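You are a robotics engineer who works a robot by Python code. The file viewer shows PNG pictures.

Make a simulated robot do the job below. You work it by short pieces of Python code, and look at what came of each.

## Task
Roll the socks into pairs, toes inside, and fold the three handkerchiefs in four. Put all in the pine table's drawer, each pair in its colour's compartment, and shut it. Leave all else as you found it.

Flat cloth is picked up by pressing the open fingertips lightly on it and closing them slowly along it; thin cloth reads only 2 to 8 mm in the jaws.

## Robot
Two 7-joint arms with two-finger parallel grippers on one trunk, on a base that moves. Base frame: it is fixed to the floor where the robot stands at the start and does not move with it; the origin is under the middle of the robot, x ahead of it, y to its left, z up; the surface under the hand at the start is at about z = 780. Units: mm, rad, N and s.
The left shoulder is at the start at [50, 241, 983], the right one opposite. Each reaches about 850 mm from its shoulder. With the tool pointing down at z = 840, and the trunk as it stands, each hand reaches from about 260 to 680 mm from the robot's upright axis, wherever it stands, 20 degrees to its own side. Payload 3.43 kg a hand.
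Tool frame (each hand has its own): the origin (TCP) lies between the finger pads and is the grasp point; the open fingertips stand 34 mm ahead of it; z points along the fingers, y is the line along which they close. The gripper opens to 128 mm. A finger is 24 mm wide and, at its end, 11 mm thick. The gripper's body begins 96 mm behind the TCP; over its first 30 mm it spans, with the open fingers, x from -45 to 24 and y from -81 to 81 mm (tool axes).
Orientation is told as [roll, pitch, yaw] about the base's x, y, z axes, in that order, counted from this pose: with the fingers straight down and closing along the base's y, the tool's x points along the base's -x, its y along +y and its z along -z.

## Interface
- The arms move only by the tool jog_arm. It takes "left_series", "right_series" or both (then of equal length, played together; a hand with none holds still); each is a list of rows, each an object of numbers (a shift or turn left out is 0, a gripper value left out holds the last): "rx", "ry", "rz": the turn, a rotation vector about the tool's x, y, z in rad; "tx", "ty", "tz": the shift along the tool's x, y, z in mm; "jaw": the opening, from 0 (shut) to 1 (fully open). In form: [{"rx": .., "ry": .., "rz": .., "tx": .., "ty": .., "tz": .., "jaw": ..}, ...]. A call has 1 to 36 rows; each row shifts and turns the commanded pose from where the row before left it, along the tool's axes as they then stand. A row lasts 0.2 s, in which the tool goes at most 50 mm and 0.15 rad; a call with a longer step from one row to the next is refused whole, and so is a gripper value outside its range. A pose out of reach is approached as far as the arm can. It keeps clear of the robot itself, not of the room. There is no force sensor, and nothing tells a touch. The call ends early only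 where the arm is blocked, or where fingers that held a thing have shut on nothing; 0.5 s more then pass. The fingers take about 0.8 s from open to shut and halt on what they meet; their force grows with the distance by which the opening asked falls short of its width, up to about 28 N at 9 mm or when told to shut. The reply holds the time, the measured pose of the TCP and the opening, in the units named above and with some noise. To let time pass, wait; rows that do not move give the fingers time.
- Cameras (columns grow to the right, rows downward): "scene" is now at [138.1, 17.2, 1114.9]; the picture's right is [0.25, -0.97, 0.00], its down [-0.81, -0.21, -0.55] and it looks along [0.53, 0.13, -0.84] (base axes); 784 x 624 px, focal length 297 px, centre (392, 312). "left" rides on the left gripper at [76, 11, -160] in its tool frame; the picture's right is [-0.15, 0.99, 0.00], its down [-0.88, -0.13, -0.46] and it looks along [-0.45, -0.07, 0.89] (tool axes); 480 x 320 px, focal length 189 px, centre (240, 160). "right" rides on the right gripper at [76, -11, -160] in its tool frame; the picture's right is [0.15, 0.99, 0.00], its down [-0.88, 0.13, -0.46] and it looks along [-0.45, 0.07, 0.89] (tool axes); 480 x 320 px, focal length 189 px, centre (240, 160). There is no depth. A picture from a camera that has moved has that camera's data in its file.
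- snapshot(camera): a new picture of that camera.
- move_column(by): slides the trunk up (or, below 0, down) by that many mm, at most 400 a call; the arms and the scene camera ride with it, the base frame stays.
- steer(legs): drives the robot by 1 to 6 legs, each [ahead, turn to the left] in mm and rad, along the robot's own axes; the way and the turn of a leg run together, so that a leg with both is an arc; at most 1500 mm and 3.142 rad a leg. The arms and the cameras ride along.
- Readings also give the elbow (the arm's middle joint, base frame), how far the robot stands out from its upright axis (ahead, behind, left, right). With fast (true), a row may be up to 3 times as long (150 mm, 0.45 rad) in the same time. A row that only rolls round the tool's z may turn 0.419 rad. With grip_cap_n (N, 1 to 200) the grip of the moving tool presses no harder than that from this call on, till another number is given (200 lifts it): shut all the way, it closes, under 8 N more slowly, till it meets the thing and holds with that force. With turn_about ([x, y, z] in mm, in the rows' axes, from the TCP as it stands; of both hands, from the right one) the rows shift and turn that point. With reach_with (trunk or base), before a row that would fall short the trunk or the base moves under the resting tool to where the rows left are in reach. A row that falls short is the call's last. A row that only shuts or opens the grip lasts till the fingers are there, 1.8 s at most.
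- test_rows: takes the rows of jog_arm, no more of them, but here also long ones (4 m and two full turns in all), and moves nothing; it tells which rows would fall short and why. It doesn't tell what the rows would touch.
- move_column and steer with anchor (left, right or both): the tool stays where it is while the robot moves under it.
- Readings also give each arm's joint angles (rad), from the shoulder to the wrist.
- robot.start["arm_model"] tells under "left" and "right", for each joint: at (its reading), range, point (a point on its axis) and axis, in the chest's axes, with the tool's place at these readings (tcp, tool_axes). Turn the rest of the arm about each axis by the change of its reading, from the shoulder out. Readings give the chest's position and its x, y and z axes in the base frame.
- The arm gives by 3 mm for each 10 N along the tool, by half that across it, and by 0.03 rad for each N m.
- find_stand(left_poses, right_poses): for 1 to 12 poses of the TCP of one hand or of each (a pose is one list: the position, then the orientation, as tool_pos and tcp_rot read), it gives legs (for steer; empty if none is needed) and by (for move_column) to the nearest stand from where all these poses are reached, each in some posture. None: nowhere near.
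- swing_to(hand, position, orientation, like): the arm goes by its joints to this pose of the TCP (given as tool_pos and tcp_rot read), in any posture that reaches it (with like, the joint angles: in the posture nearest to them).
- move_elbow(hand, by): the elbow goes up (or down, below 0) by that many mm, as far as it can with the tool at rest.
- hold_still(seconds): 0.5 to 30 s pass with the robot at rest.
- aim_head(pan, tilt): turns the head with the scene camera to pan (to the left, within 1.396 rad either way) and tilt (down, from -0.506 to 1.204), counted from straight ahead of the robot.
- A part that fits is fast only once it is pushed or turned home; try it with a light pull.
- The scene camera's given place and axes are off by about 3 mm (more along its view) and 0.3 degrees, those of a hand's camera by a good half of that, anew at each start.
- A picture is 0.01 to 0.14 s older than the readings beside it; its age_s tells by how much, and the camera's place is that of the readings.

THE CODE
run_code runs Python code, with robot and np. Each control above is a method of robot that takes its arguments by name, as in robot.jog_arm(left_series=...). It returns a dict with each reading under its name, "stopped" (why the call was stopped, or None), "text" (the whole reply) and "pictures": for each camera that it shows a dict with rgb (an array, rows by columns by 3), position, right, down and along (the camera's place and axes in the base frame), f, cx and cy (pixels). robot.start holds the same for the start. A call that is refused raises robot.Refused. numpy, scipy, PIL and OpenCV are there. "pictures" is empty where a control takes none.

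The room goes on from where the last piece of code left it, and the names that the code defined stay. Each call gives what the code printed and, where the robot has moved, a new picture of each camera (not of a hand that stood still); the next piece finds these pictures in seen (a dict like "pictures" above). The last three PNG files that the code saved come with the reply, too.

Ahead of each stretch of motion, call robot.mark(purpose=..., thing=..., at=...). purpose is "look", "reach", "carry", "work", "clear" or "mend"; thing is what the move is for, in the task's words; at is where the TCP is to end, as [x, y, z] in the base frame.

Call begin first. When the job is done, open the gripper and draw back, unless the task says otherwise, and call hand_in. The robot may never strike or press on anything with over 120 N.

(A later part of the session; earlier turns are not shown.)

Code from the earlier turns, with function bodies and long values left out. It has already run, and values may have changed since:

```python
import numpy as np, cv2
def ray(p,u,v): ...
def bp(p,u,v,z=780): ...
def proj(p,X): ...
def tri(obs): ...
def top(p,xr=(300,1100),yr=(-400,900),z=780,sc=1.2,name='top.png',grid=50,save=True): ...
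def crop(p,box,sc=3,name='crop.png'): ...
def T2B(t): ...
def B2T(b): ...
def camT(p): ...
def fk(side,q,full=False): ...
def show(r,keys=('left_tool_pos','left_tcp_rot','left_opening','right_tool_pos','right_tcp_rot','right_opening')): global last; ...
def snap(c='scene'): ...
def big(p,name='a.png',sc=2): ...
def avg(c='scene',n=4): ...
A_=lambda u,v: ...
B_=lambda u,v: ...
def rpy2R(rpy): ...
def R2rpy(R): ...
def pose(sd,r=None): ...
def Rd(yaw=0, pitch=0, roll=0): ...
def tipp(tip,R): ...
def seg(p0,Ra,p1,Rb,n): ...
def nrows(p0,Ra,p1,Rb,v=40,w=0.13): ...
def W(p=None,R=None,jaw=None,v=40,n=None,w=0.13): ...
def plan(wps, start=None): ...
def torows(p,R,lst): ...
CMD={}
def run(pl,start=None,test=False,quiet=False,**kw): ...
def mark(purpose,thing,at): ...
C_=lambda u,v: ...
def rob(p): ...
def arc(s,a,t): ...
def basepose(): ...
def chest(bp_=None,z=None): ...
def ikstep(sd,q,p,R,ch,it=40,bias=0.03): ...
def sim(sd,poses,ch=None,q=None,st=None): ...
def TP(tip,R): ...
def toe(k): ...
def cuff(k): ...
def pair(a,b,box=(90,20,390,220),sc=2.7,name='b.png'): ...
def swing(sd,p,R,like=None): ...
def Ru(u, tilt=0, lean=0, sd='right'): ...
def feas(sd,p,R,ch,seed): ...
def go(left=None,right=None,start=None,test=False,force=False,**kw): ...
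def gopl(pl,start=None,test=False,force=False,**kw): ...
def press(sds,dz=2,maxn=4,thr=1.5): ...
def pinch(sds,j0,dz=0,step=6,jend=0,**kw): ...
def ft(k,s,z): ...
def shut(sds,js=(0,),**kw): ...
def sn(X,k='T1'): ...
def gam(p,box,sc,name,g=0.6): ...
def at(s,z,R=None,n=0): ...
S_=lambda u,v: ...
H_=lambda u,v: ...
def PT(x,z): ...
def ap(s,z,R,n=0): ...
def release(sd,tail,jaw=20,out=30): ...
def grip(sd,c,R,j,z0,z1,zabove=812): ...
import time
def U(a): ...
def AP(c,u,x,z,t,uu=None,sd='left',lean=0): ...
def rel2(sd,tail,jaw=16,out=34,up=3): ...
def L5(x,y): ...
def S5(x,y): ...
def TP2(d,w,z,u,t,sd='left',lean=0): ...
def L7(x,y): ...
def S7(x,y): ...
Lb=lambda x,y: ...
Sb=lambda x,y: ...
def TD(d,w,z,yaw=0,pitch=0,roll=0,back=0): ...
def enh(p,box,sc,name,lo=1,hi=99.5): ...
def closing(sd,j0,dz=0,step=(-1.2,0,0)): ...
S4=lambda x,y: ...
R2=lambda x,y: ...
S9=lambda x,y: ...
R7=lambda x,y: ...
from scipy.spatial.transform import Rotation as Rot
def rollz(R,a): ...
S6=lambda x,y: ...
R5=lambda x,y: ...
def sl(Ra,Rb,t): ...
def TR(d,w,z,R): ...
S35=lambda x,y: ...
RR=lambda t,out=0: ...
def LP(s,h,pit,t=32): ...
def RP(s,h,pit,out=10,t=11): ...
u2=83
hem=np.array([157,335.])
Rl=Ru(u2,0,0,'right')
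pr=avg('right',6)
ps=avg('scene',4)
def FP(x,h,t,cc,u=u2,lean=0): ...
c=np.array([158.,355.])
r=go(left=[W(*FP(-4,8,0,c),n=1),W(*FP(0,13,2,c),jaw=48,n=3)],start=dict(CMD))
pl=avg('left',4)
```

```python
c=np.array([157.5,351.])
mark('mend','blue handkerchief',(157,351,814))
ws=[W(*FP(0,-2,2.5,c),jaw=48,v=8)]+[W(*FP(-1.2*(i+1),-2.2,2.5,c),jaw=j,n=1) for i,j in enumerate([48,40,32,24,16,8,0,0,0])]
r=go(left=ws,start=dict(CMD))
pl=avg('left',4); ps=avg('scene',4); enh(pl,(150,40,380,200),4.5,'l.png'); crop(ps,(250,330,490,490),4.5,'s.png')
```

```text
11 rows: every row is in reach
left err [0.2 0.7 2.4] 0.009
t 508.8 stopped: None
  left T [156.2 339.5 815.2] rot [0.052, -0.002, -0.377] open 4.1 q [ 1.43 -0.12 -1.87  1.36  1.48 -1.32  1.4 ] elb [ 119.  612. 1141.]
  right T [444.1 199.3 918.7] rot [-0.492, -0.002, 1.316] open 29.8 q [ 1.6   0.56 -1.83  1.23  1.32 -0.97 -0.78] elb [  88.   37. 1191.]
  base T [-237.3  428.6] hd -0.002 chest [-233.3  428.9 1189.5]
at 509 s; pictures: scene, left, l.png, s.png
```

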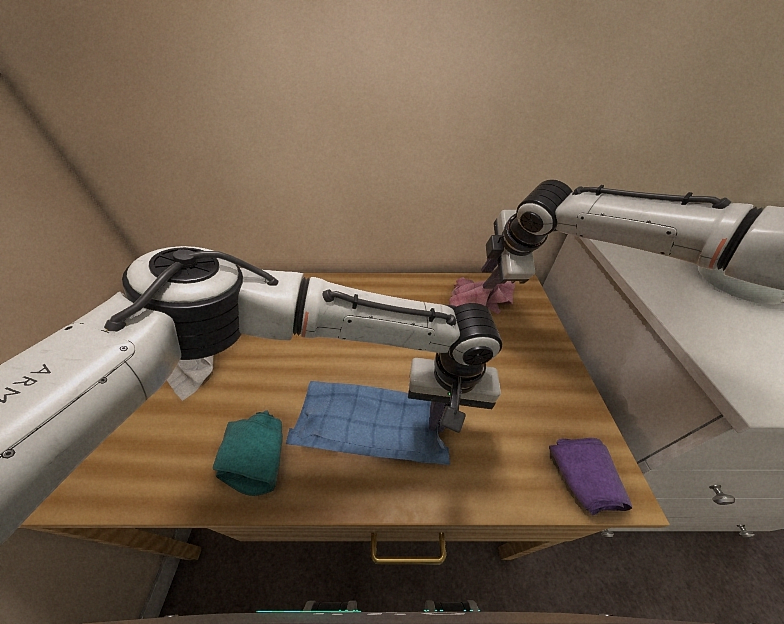

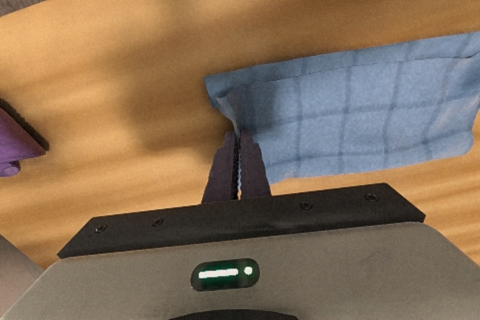

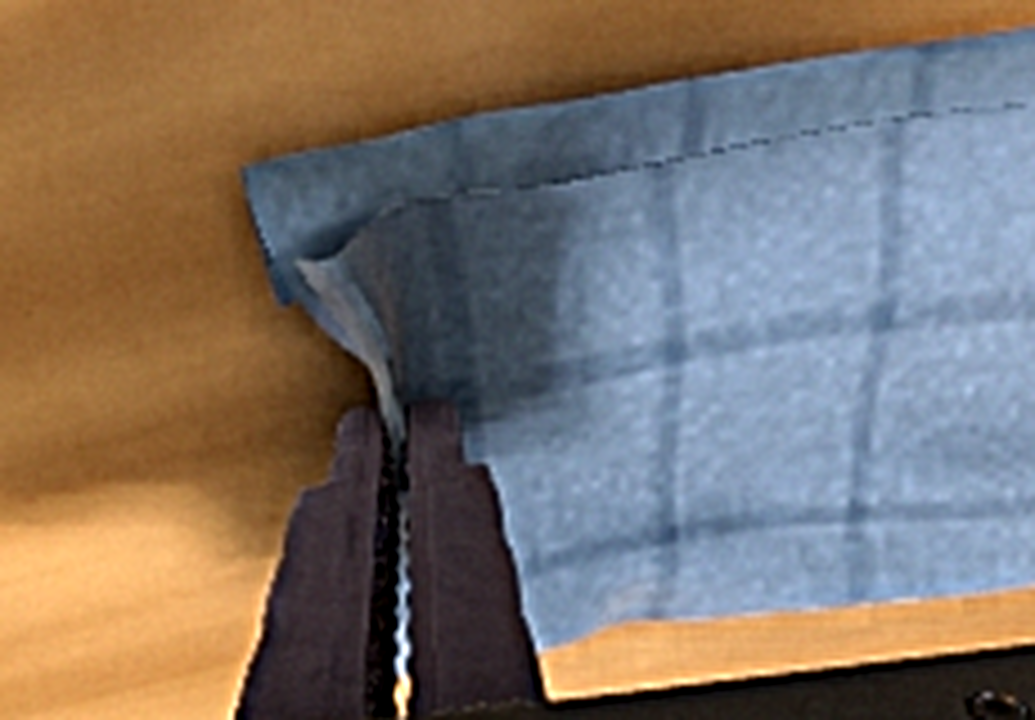

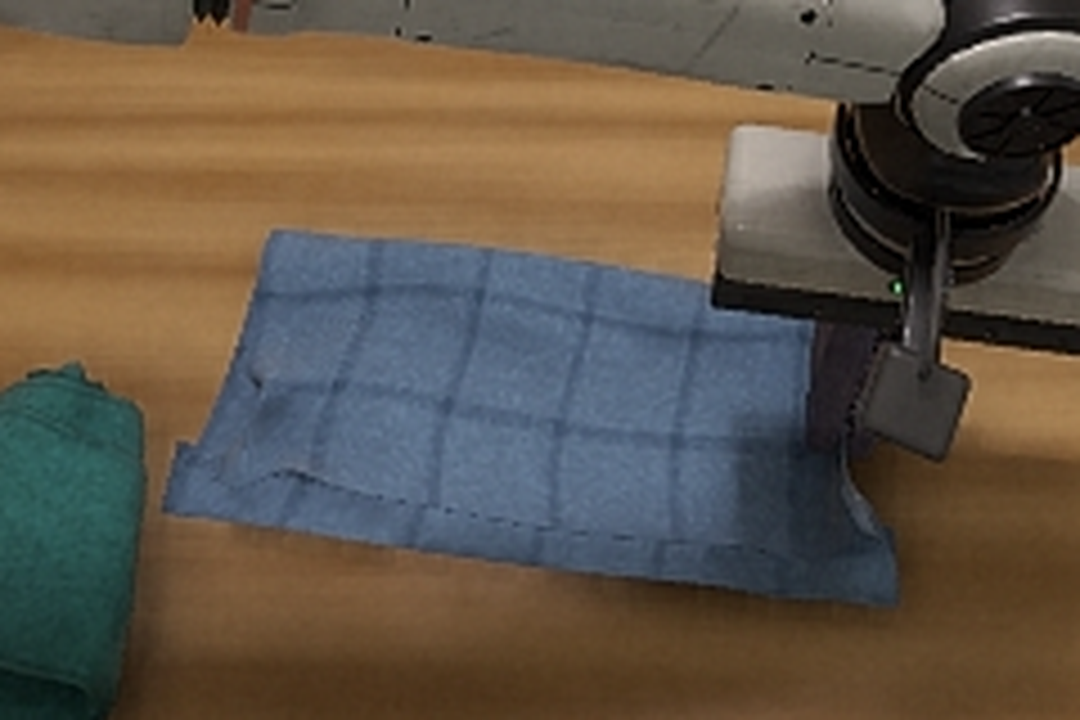

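```python
Sx=lambda x,y,z=783:bp(ps,250+x/4.5,330+y/4.5,z)[:2]
Pf,Pn=Sx(272,232,786),Sx(168,512); Pm=Sx(200,445); print(Pf,Pn,Pm,Sx(897,605),Sx(795,470))
c=np.array([156.2,339.])
mark('work','blue handkerchief',(172,470,905))
r=go(left=[W(*FP(10,25,0,c),v=14),W(*FP(55,68,-12,c),v=18),W(*FP(112,92,-25,c),v=18)],start=dict(CMD))
pl=avg('left',4); ps=avg('scene',4); enh(pl,(130,20,400,200),4,'l.png'); crop(ps,(250,330,490,490),4.5,'s.png')
```

```text
[248.89350973 598.42378427] [122.39778667 617.29533375] [149.64134898 610.51084549] [ 86.20802257 327.90895696] [138.15538554 362.77060988]
11 rows: every row is in reach
left err [-0.3 -0.1  1.5] 0.006
t 511.4 stopped: None
  left T [171.3 464.3 905.3] rot [-0.431, -0.002, -0.38] open 4.1 q [ 1.45  0.65 -1.65  1.9   1.63 -1.08  1.08] elb [  75.  841. 1155.]
  right T [444.2 198.8 918.2] rot [-0.492, -0.002, 1.316] open 29.8 q [ 1.6   0.56 -1.83  1.23  1.32 -0.98 -0.78] elb [  88.   37. 1190.]
  base T [-237.3  428.6] hd -0.002 chest [-233.   428.4 1187.5]
at 512 s; pictures: scene, left, l.png, s.png
```

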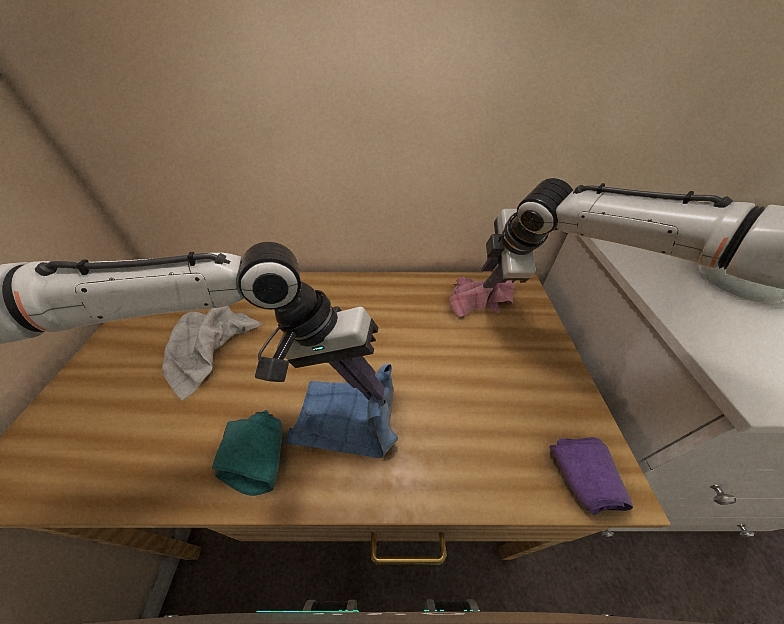

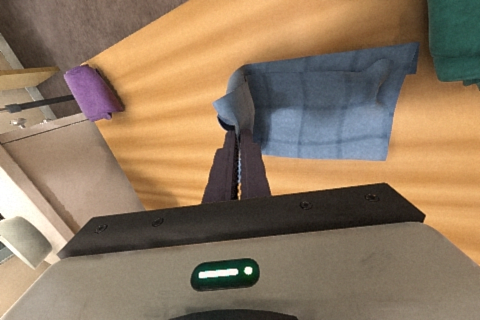

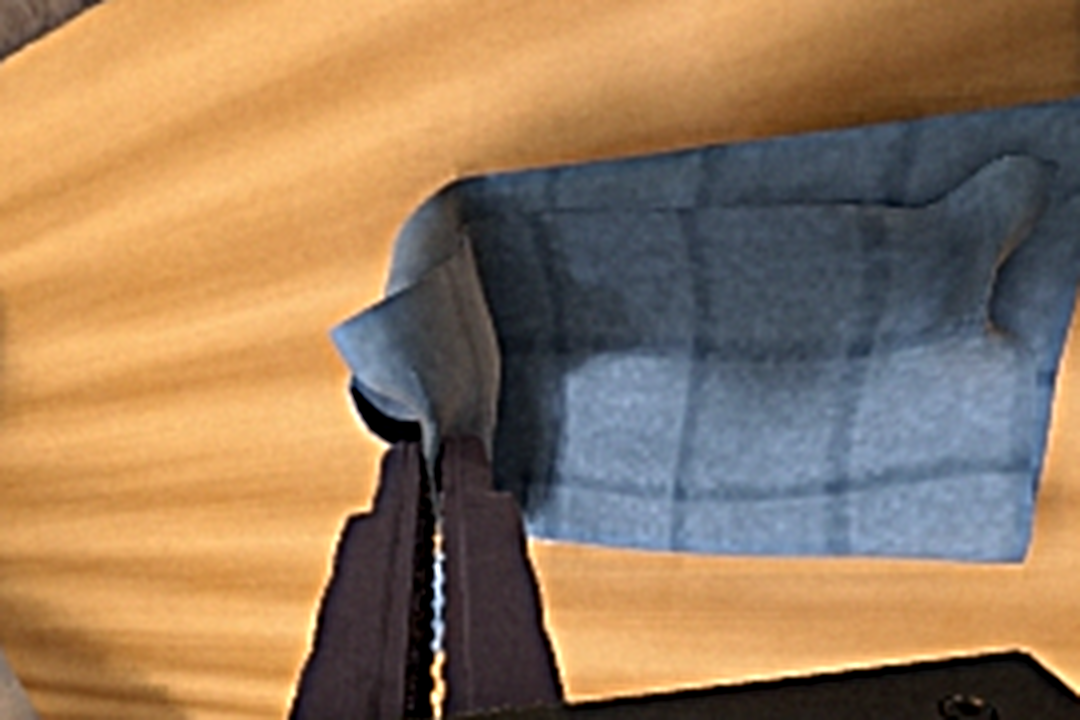

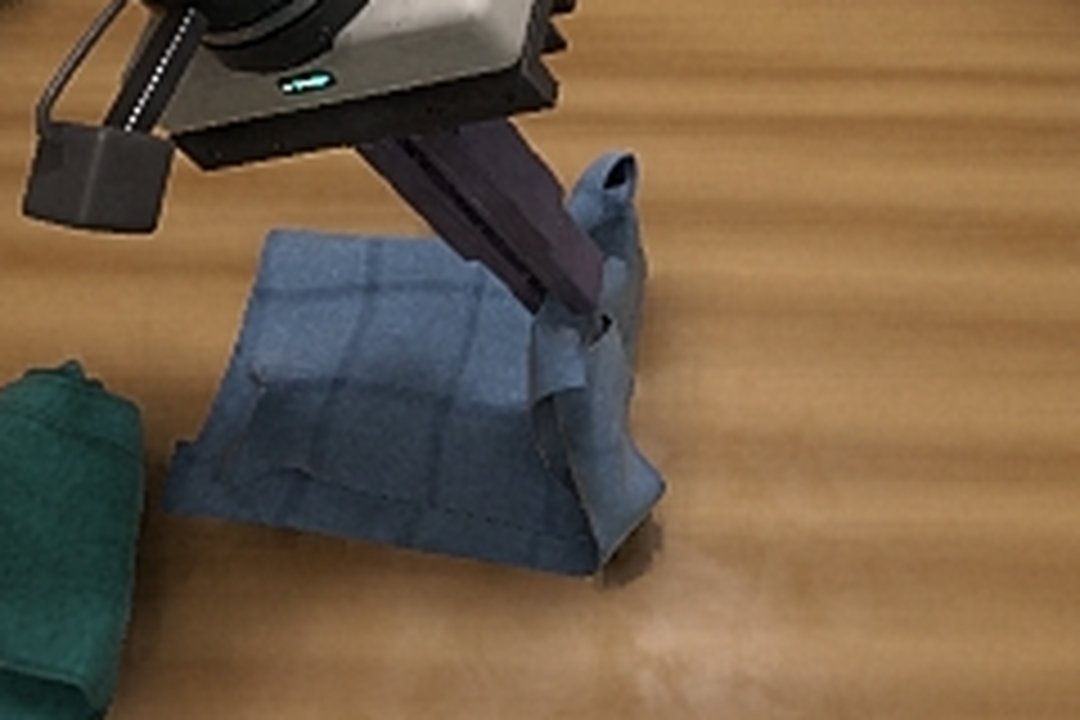

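```python
mark('work','blue handkerchief',(188,600,830))
r=go(left=[W(*FP(175,72,-35,c),v=22),W(*FP(240,26,-42,c),v=20)],start=dict(CMD))
pl=avg('left',4); ps=avg('scene',4); enh(pl,(130,20,350,200),5,'l.png'); crop(ps,(260,350,420,480),7,'s.png')
```

```text
9 rows: every row is in reach
left err [0.4 0.1 1.6] 0.007
t 513.9 stopped: None
  left T [188.7 599.8 833.9] rot [-0.728, -0.003, -0.382] open 3.9 q [ 1.11  1.02 -1.53  1.68  2.04 -0.95  0.22] elb [ -21.  923. 1110.]
  right T [444.3 199.1 918.4] rot [-0.492, -0.002, 1.316] open 29.8 q [ 1.6   0.56 -1.83  1.23  1.32 -0.97 -0.78] elb [  88.   37. 1190.]
  base T [-237.3  428.6] hd -0.002 chest [-233.   428.5 1188.4]
at 514 s; pictures: scene, left, l.png, s.png
```

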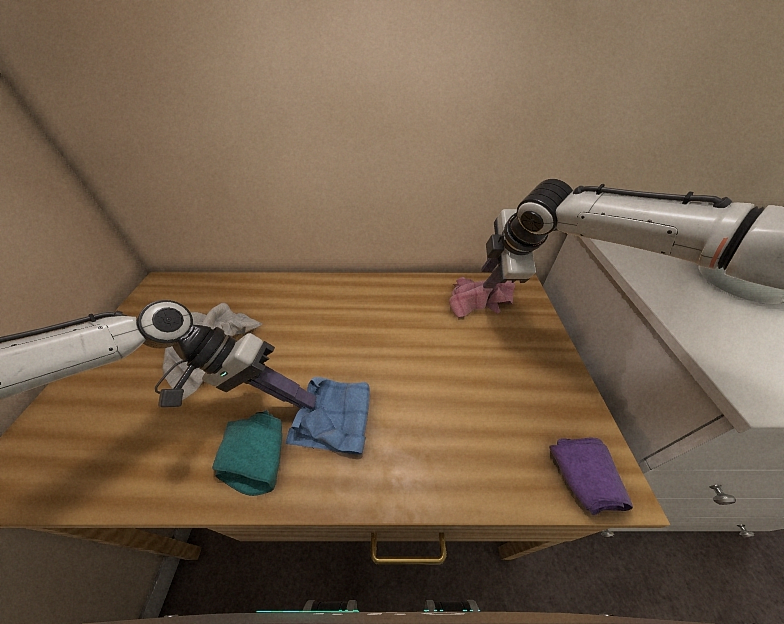

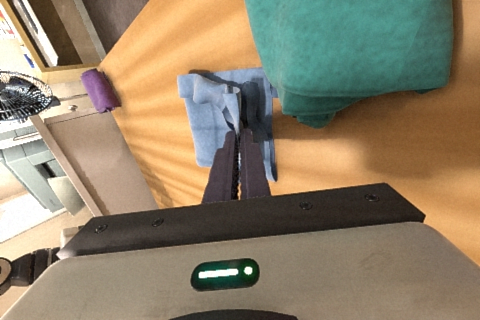

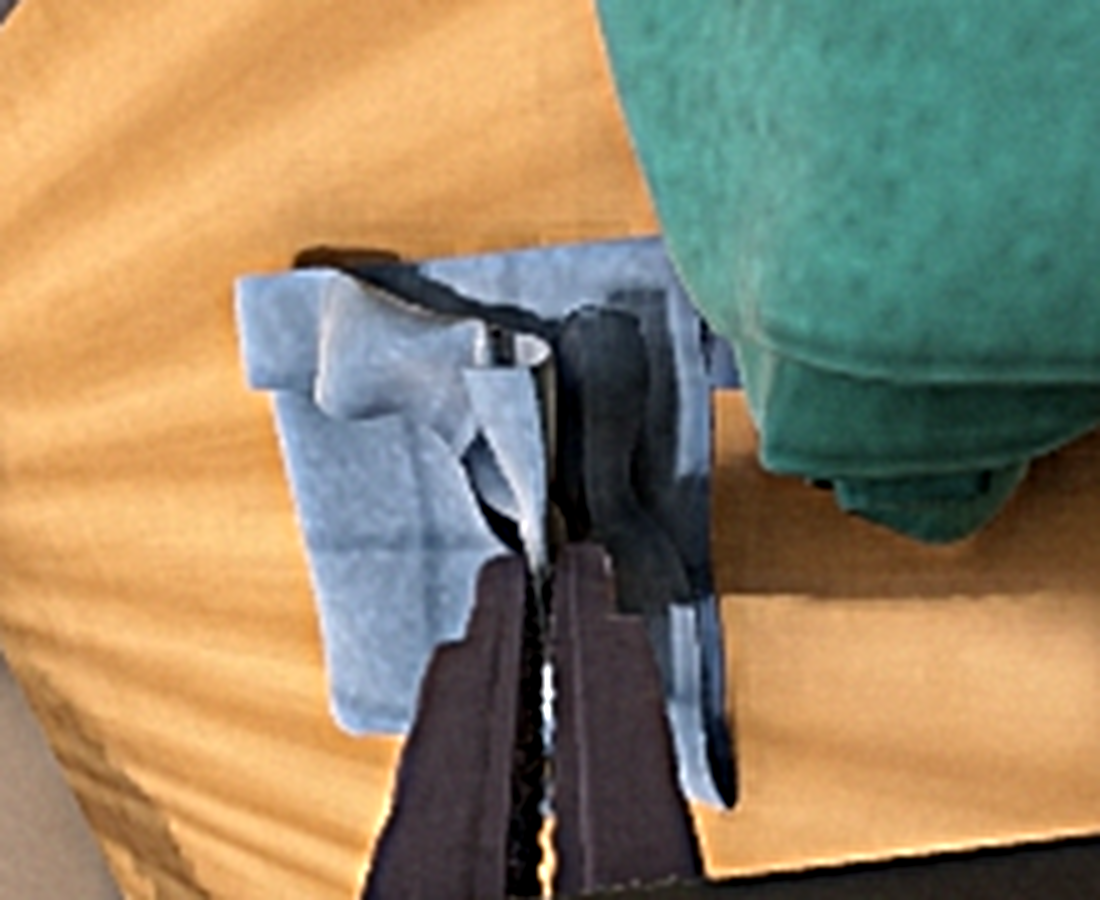

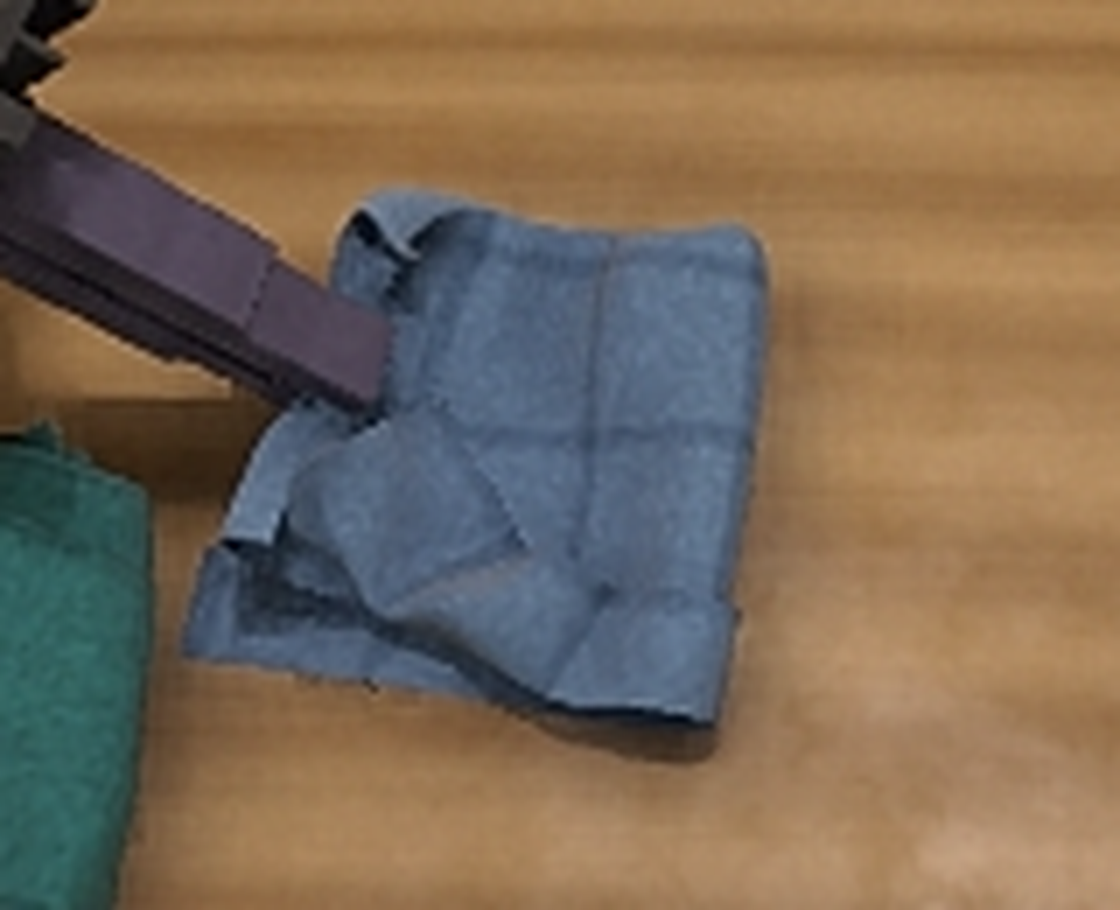

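```python
mark('mend','blue handkerchief',(200,560,1125))
r=go(left=[W(*TR(185,545,890,Ru(86,-25,0,'right')),v=30),W(*TR(200,560,1090,Ru(90,-5,-12,'right')),v=35)],start=dict(CMD))
time.sleep(1.0)
pl=avg('left',4); ps=avg('scene',4); pr=avg('right',4); big(pl,'l.png',2); enh(ps,(220,260,400,460),5,'s.png')
```

```text
10 rows: every row is in reach
left err [-1.  -0.8  1.8] 0.002
t 516.4 stopped: None
  left T [ 191.9  562.1 1124.9] rot [-0.089, -0.209, -0.255] open 3.7 q [ 1.96  0.72 -1.48  1.95  1.81 -1.63  1.26] elb [  45.  859. 1285.]
  right T [444.3 199.3 918.3] rot [-0.492, -0.002, 1.316] open 29.8 q [ 1.6   0.56 -1.83  1.23  1.32 -0.97 -0.78] elb [  88.   37. 1191.]
  base T [-237.3  428.6] hd -0.002 chest [-233.   428.7 1189. ]
at 518 s; pictures: scene, left, l.png, s.png
```

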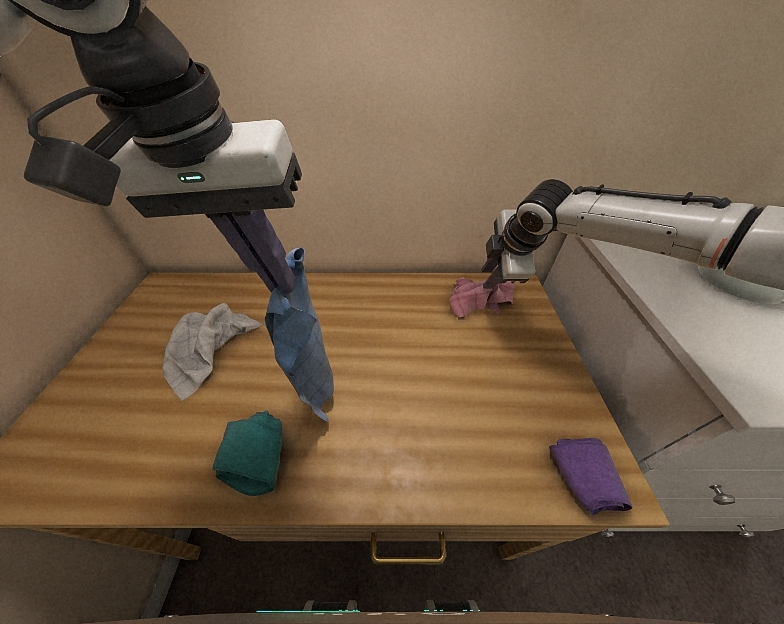

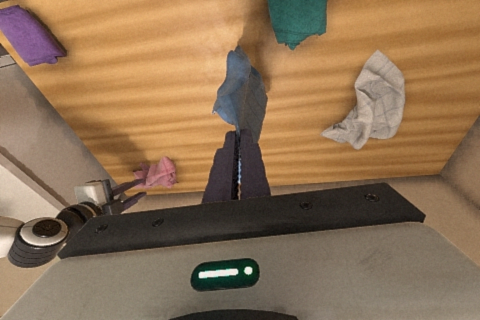

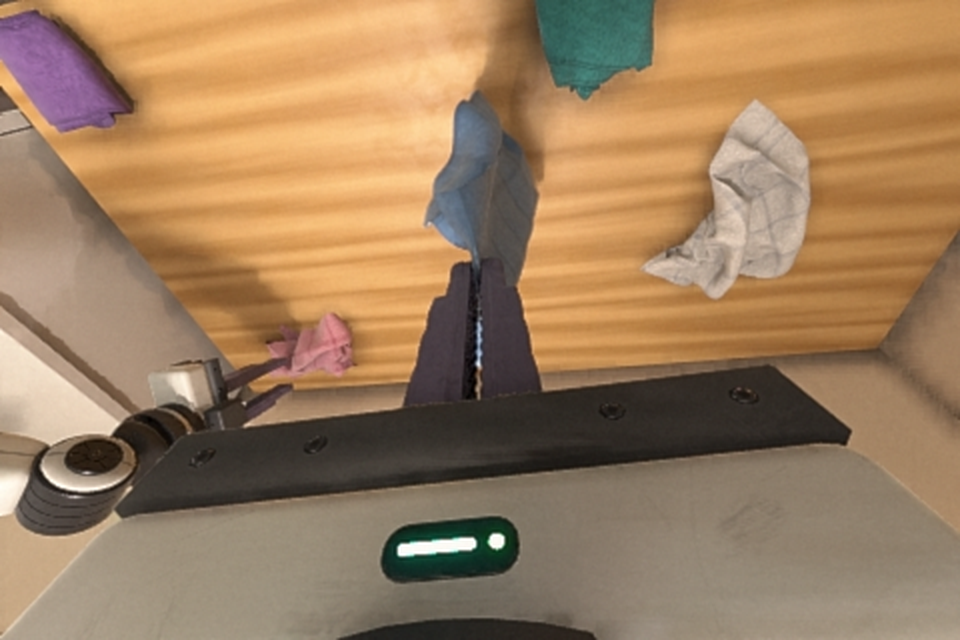

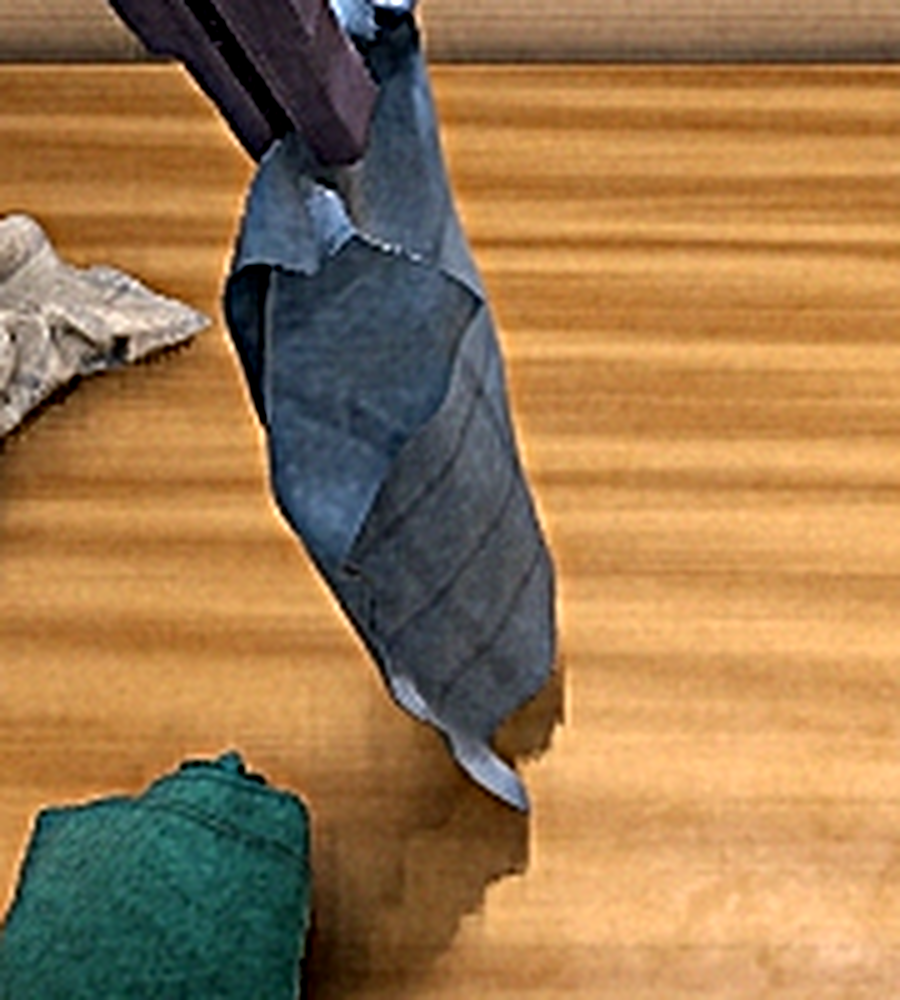

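```python
pl=avg('left',8); ps=avg('scene',8)
enh(pl,(195,35,285,150),9,'l.png'); enh(ps,(255,240,345,430),6,'s.png')
S5b=lambda x,y:(ps,220+x/5,260+y/5)
print('C',tri([S5b(485,297),(pl,212.5,112.5)]))
print('D',tri([S5b(527,810),(pl,238,45)]))
```

```text
C (array([ 182.42574762,  526.00823971, 1048.67381118]), [array([-0.4,  0.7]), array([-0.4,  0.8])])
D (array([149.31352425, 549.29343875, 809.66313606]), [array([-0.8,  0.8]), array([-0.5,  0.9])])
at 518 s; pictures: l.png, s.png
```

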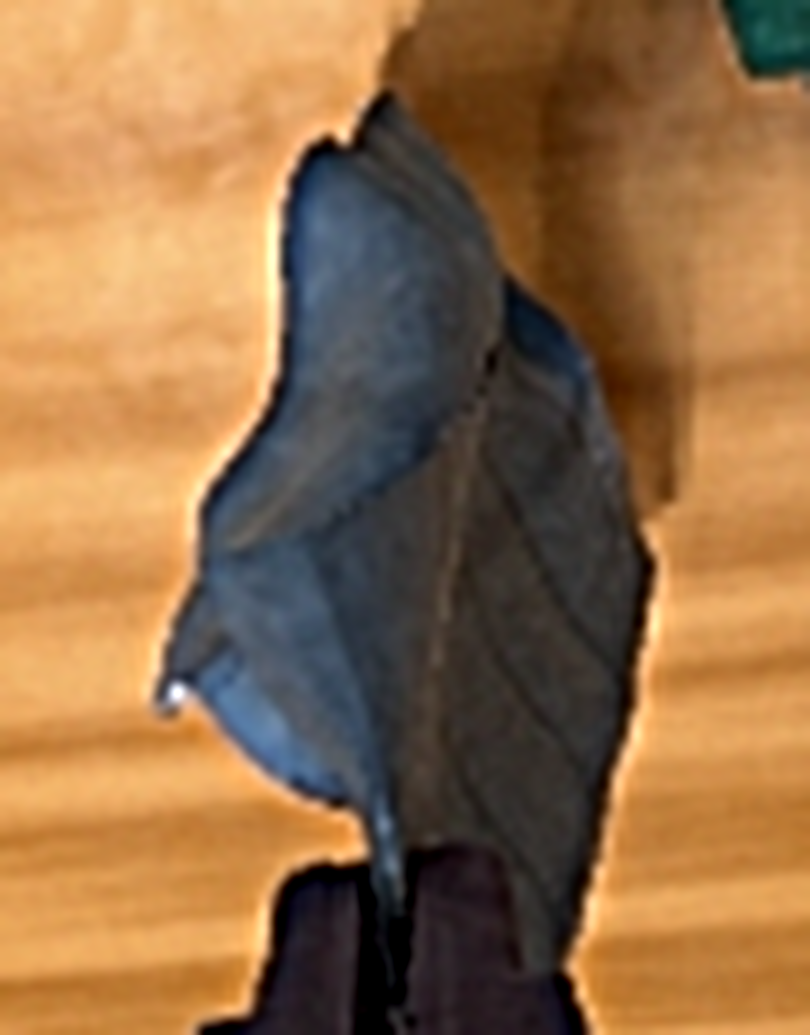

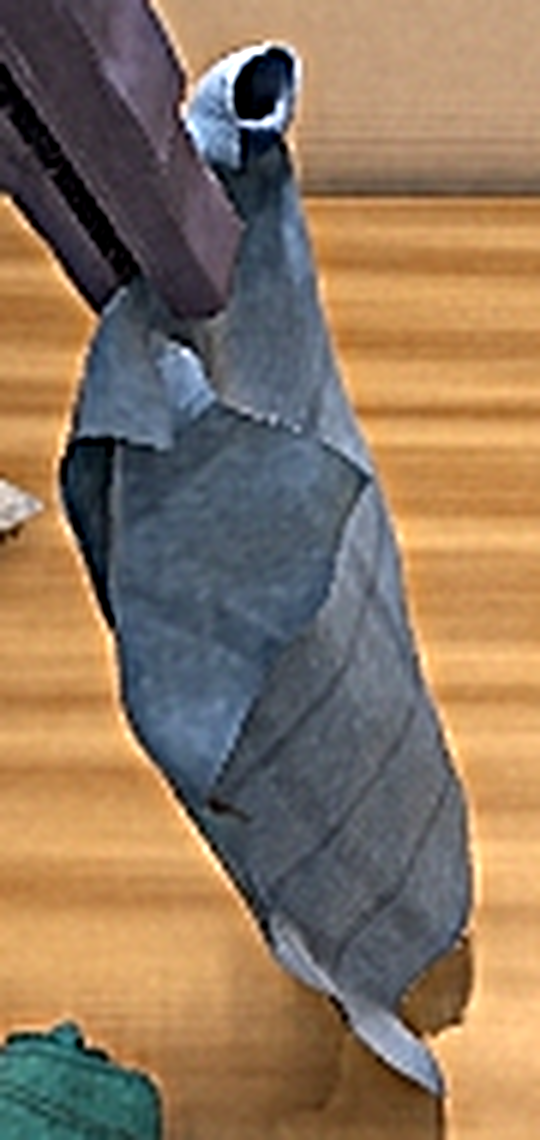

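```python
def Rzd(a): return Rot.from_euler('z',a,degrees=True).as_matrix()
RL=Rzd(-75)@CMD['left'][1]
Rg=Rd(250,-68); Cp=np.array([232,509,1049.])
mark('mend','blue handkerchief',tuple(tipp(Cp,Rg)-Rg[:,2]*80))
r=go(left=[W(*TR(270,500,1090,RL),v=15,w=0.11)],right=[W(tipp(Cp,Rg)-Rg[:,2]*80,Rg,jaw=30,v=28)],start=dict(CMD))
time.sleep(1.0)
pl=avg('left',4); ps=avg('scene',4); pr=avg('right',4); big(pr,'r.png',2); enh(ps,(290,220,450,420),5,'s.png'); enh(pl,(180,30,300,160),7,'l.png')
```

```text
20 rows: every row is in reach
left err [-0.6 -1.   0.8] 0.005
right err [-0.4 -0.4  0.1] 0.005
t 522.9 stopped: None
  left T [ 270.4  506.5 1123.9] rot [-0.082, -0.208, -1.566] open 3.7 q [ 1.78  0.43 -1.36  1.36  1.85 -1.73 -0.31] elb [ 101.  781. 1254.]
  right T [ 195.4  409.2 1091.8] rot [0.012, 1.185, -2.166] open 29.8 q [ 2.15  0.9  -2.27  2.23  0.13  0.04 -1.56] elb [  -6.  -46. 1291.]
  base T [-237.3  428.6] hd -0.002 chest [-233.   428.6 1188.9]
at 523 s; pictures: scene, right, left, r.png, s.png, l.png
```

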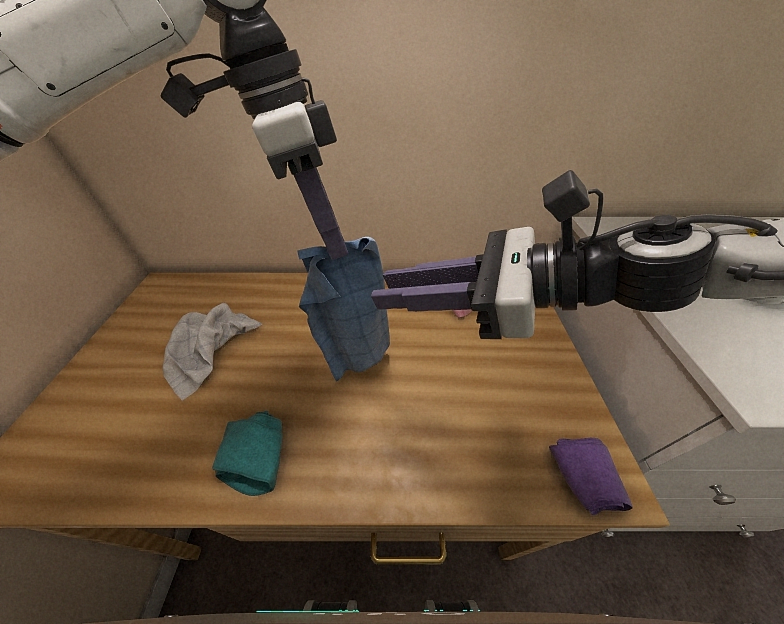

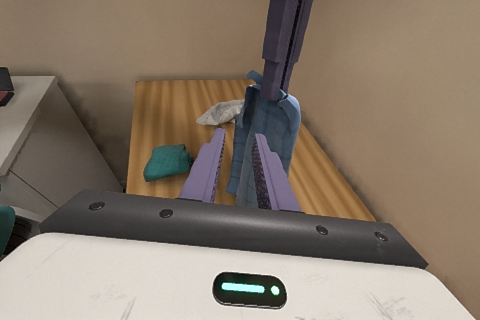

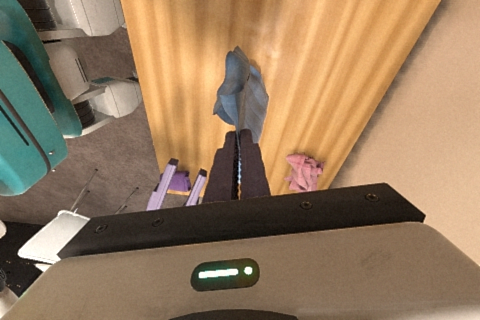

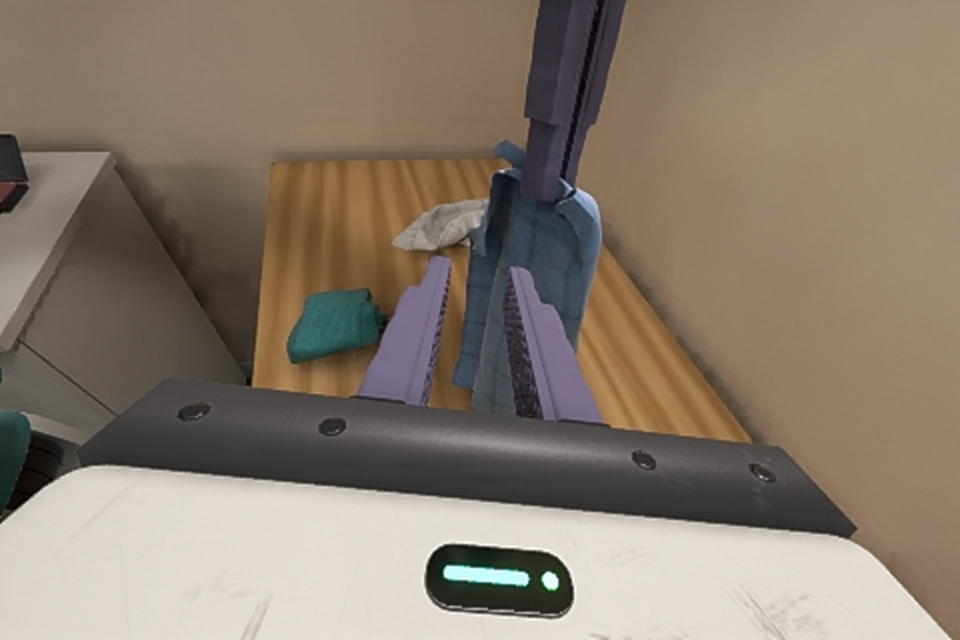

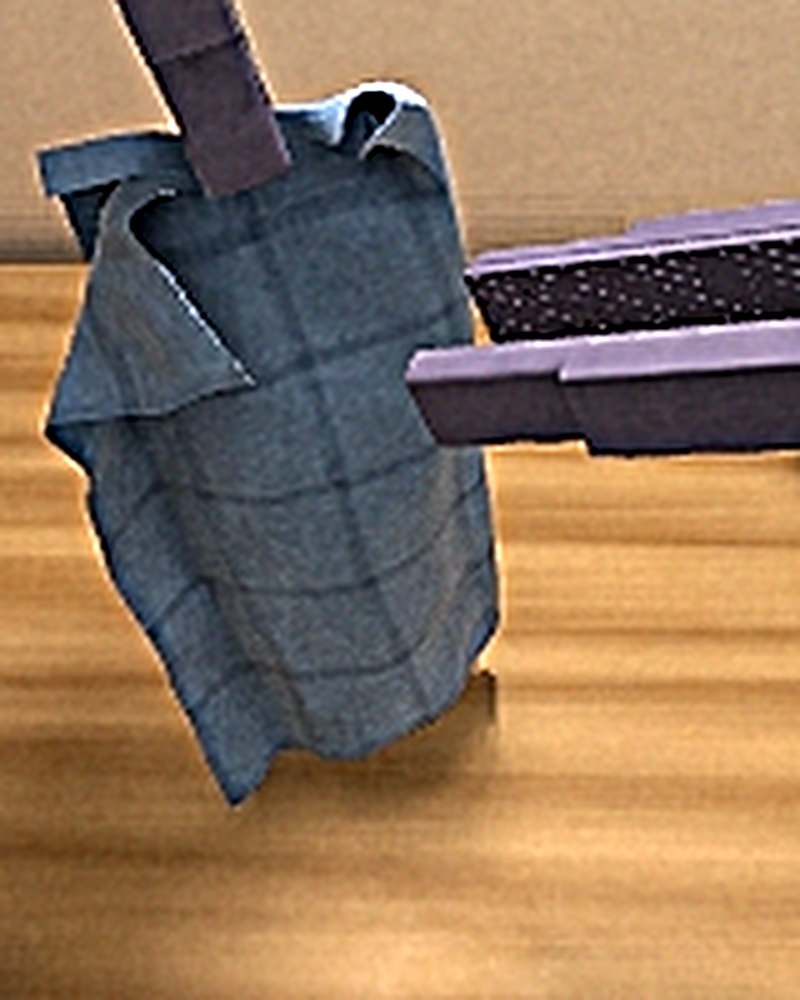

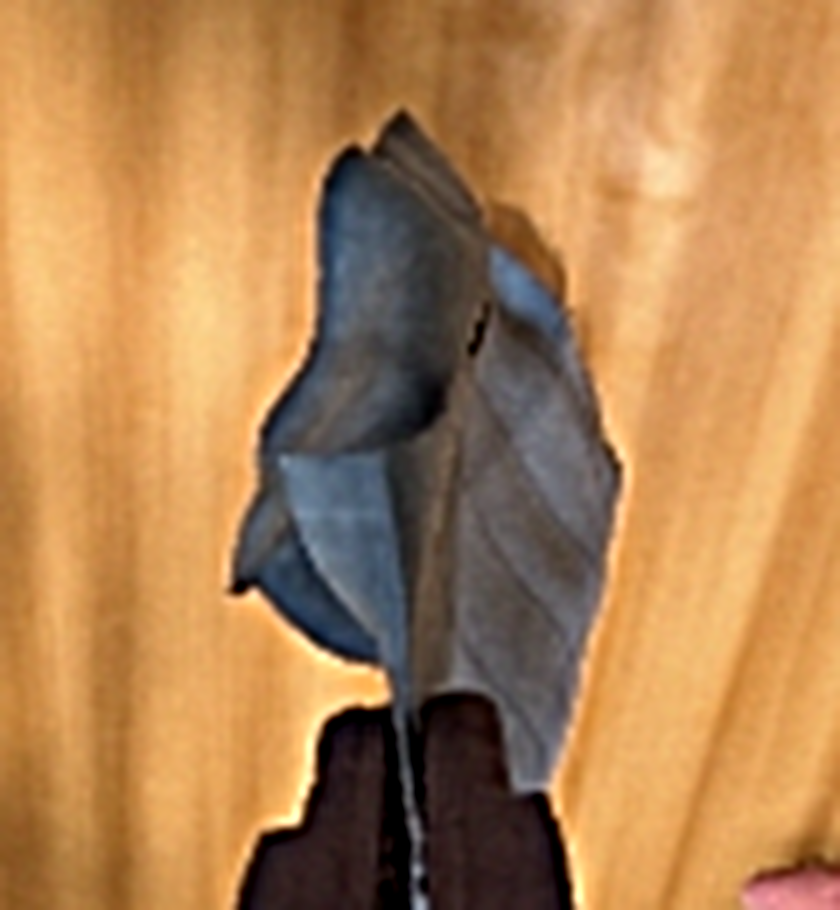

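```python
pr=avg('right',8); enh(pr,(215,60,315,160),9,'r.png')
S5c=lambda x,y:(ps,290+x/5,220+y/5); L7c=lambda x,y:(pl,180+x/7,30+y/7)
X=tri([S5c(256,385),L7c(230,592)]); print('C',X, (np.array(proj(pr,X[0])[:2])-[215,60])*9)
print('fold low',tri([S5c(48,430),L7c(350,148)]))
print('D',tri([S5c(236,805),L7c(403,110)]))
print(pose('right'))
```

```text
C (array([ 233.63849143,  501.72412909, 1040.75181355]), [array([-0.9,  0.7]), array([0.6, 1.2])]) [241.40697209 623.41619869]
fold low (array([ 247.78823901,  571.30467072, 1009.69179285]), [array([-0.4,  0.2]), array([0.2, 0.6])])
D (array([246.98740495, 542.9523757 , 788.74870616]), [array([-0.8,  0.5]), array([0.4, 1. ])])
(array([ 195.417682  ,  409.22788219, 1091.8       ]), array([[ 0.12507542,  0.9393806 ,  0.31924949],
       [ 0.35490226, -0.34284648,  0.86977048],
       [ 0.92649907,  0.00451546, -0.37626996]]))
at 523 s; pictures: r.png
```

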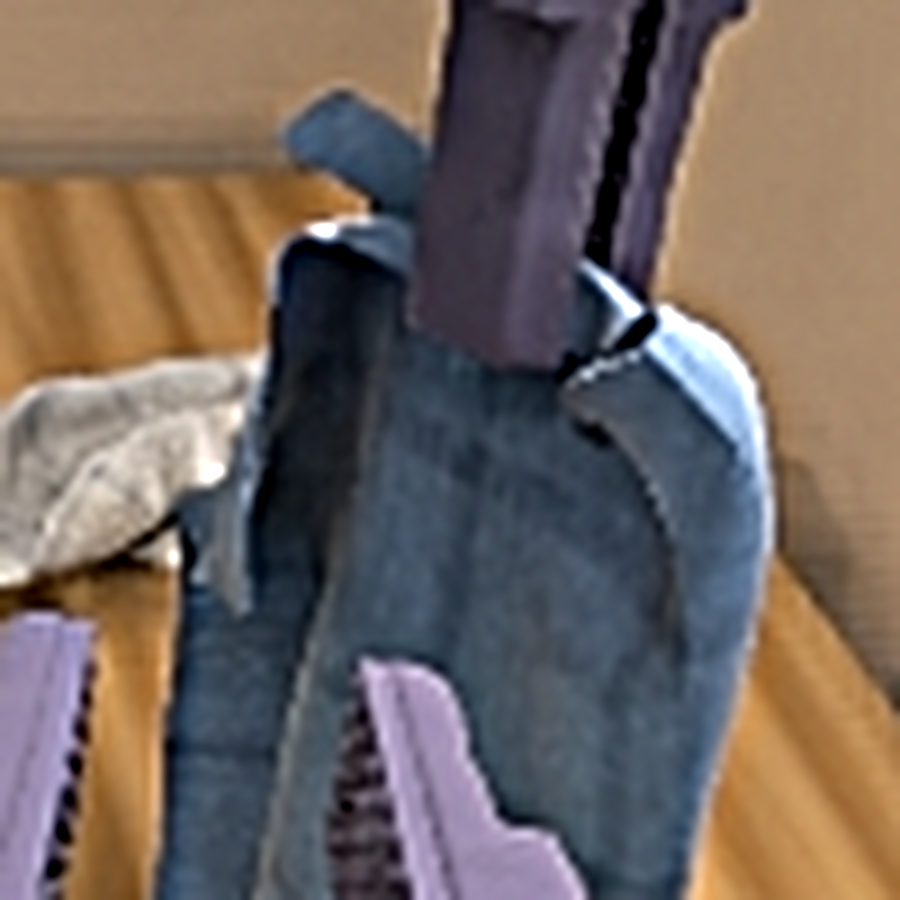

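```python
Rg=Rd(255,-86); tp=np.array([238,524,1045.])
mark('mend','blue handkerchief',tuple(tipp(tp,Rg)))
r=go(right=[W(tipp(tp,Rg)-Rg[:,2]*40,Rg,jaw=24,v=22),W(tipp(tp,Rg),Rg,v=12)],start=dict(CMD))
pl=avg('left',2); ps=avg('scene',2); pr=avg('right',2); enh(pr,(195,80,305,180),8,'r.png'); enh(ps,(290,220,450,420),5,'s.png'); enh(pl,(180,30,300,160),7,'l.png')
```

```text
7 rows: every row is in reach
right err [ 0.  -0.1 -0.2] 0.004
t 525.1 stopped: None
  left T [ 270.5  506.8 1123.9] rot [-0.082, -0.208, -1.564] open 3.7 q [ 1.78  0.44 -1.36  1.36  1.85 -1.73 -0.31] elb [ 101.  781. 1254.]
  right T [ 229.2  491.2 1047.2] rot [-0.045, 1.499, -2.135] open 23.8 q [ 1.2   0.74 -1.54  1.92 -0.04  0.12 -1.87] elb [  43.   -7. 1102.]
  base T [-237.3  428.6] hd -0.002 chest [-232.9  428.7 1188.9]
at 526 s; pictures: scene, right, r.png, s.png, l.png
```

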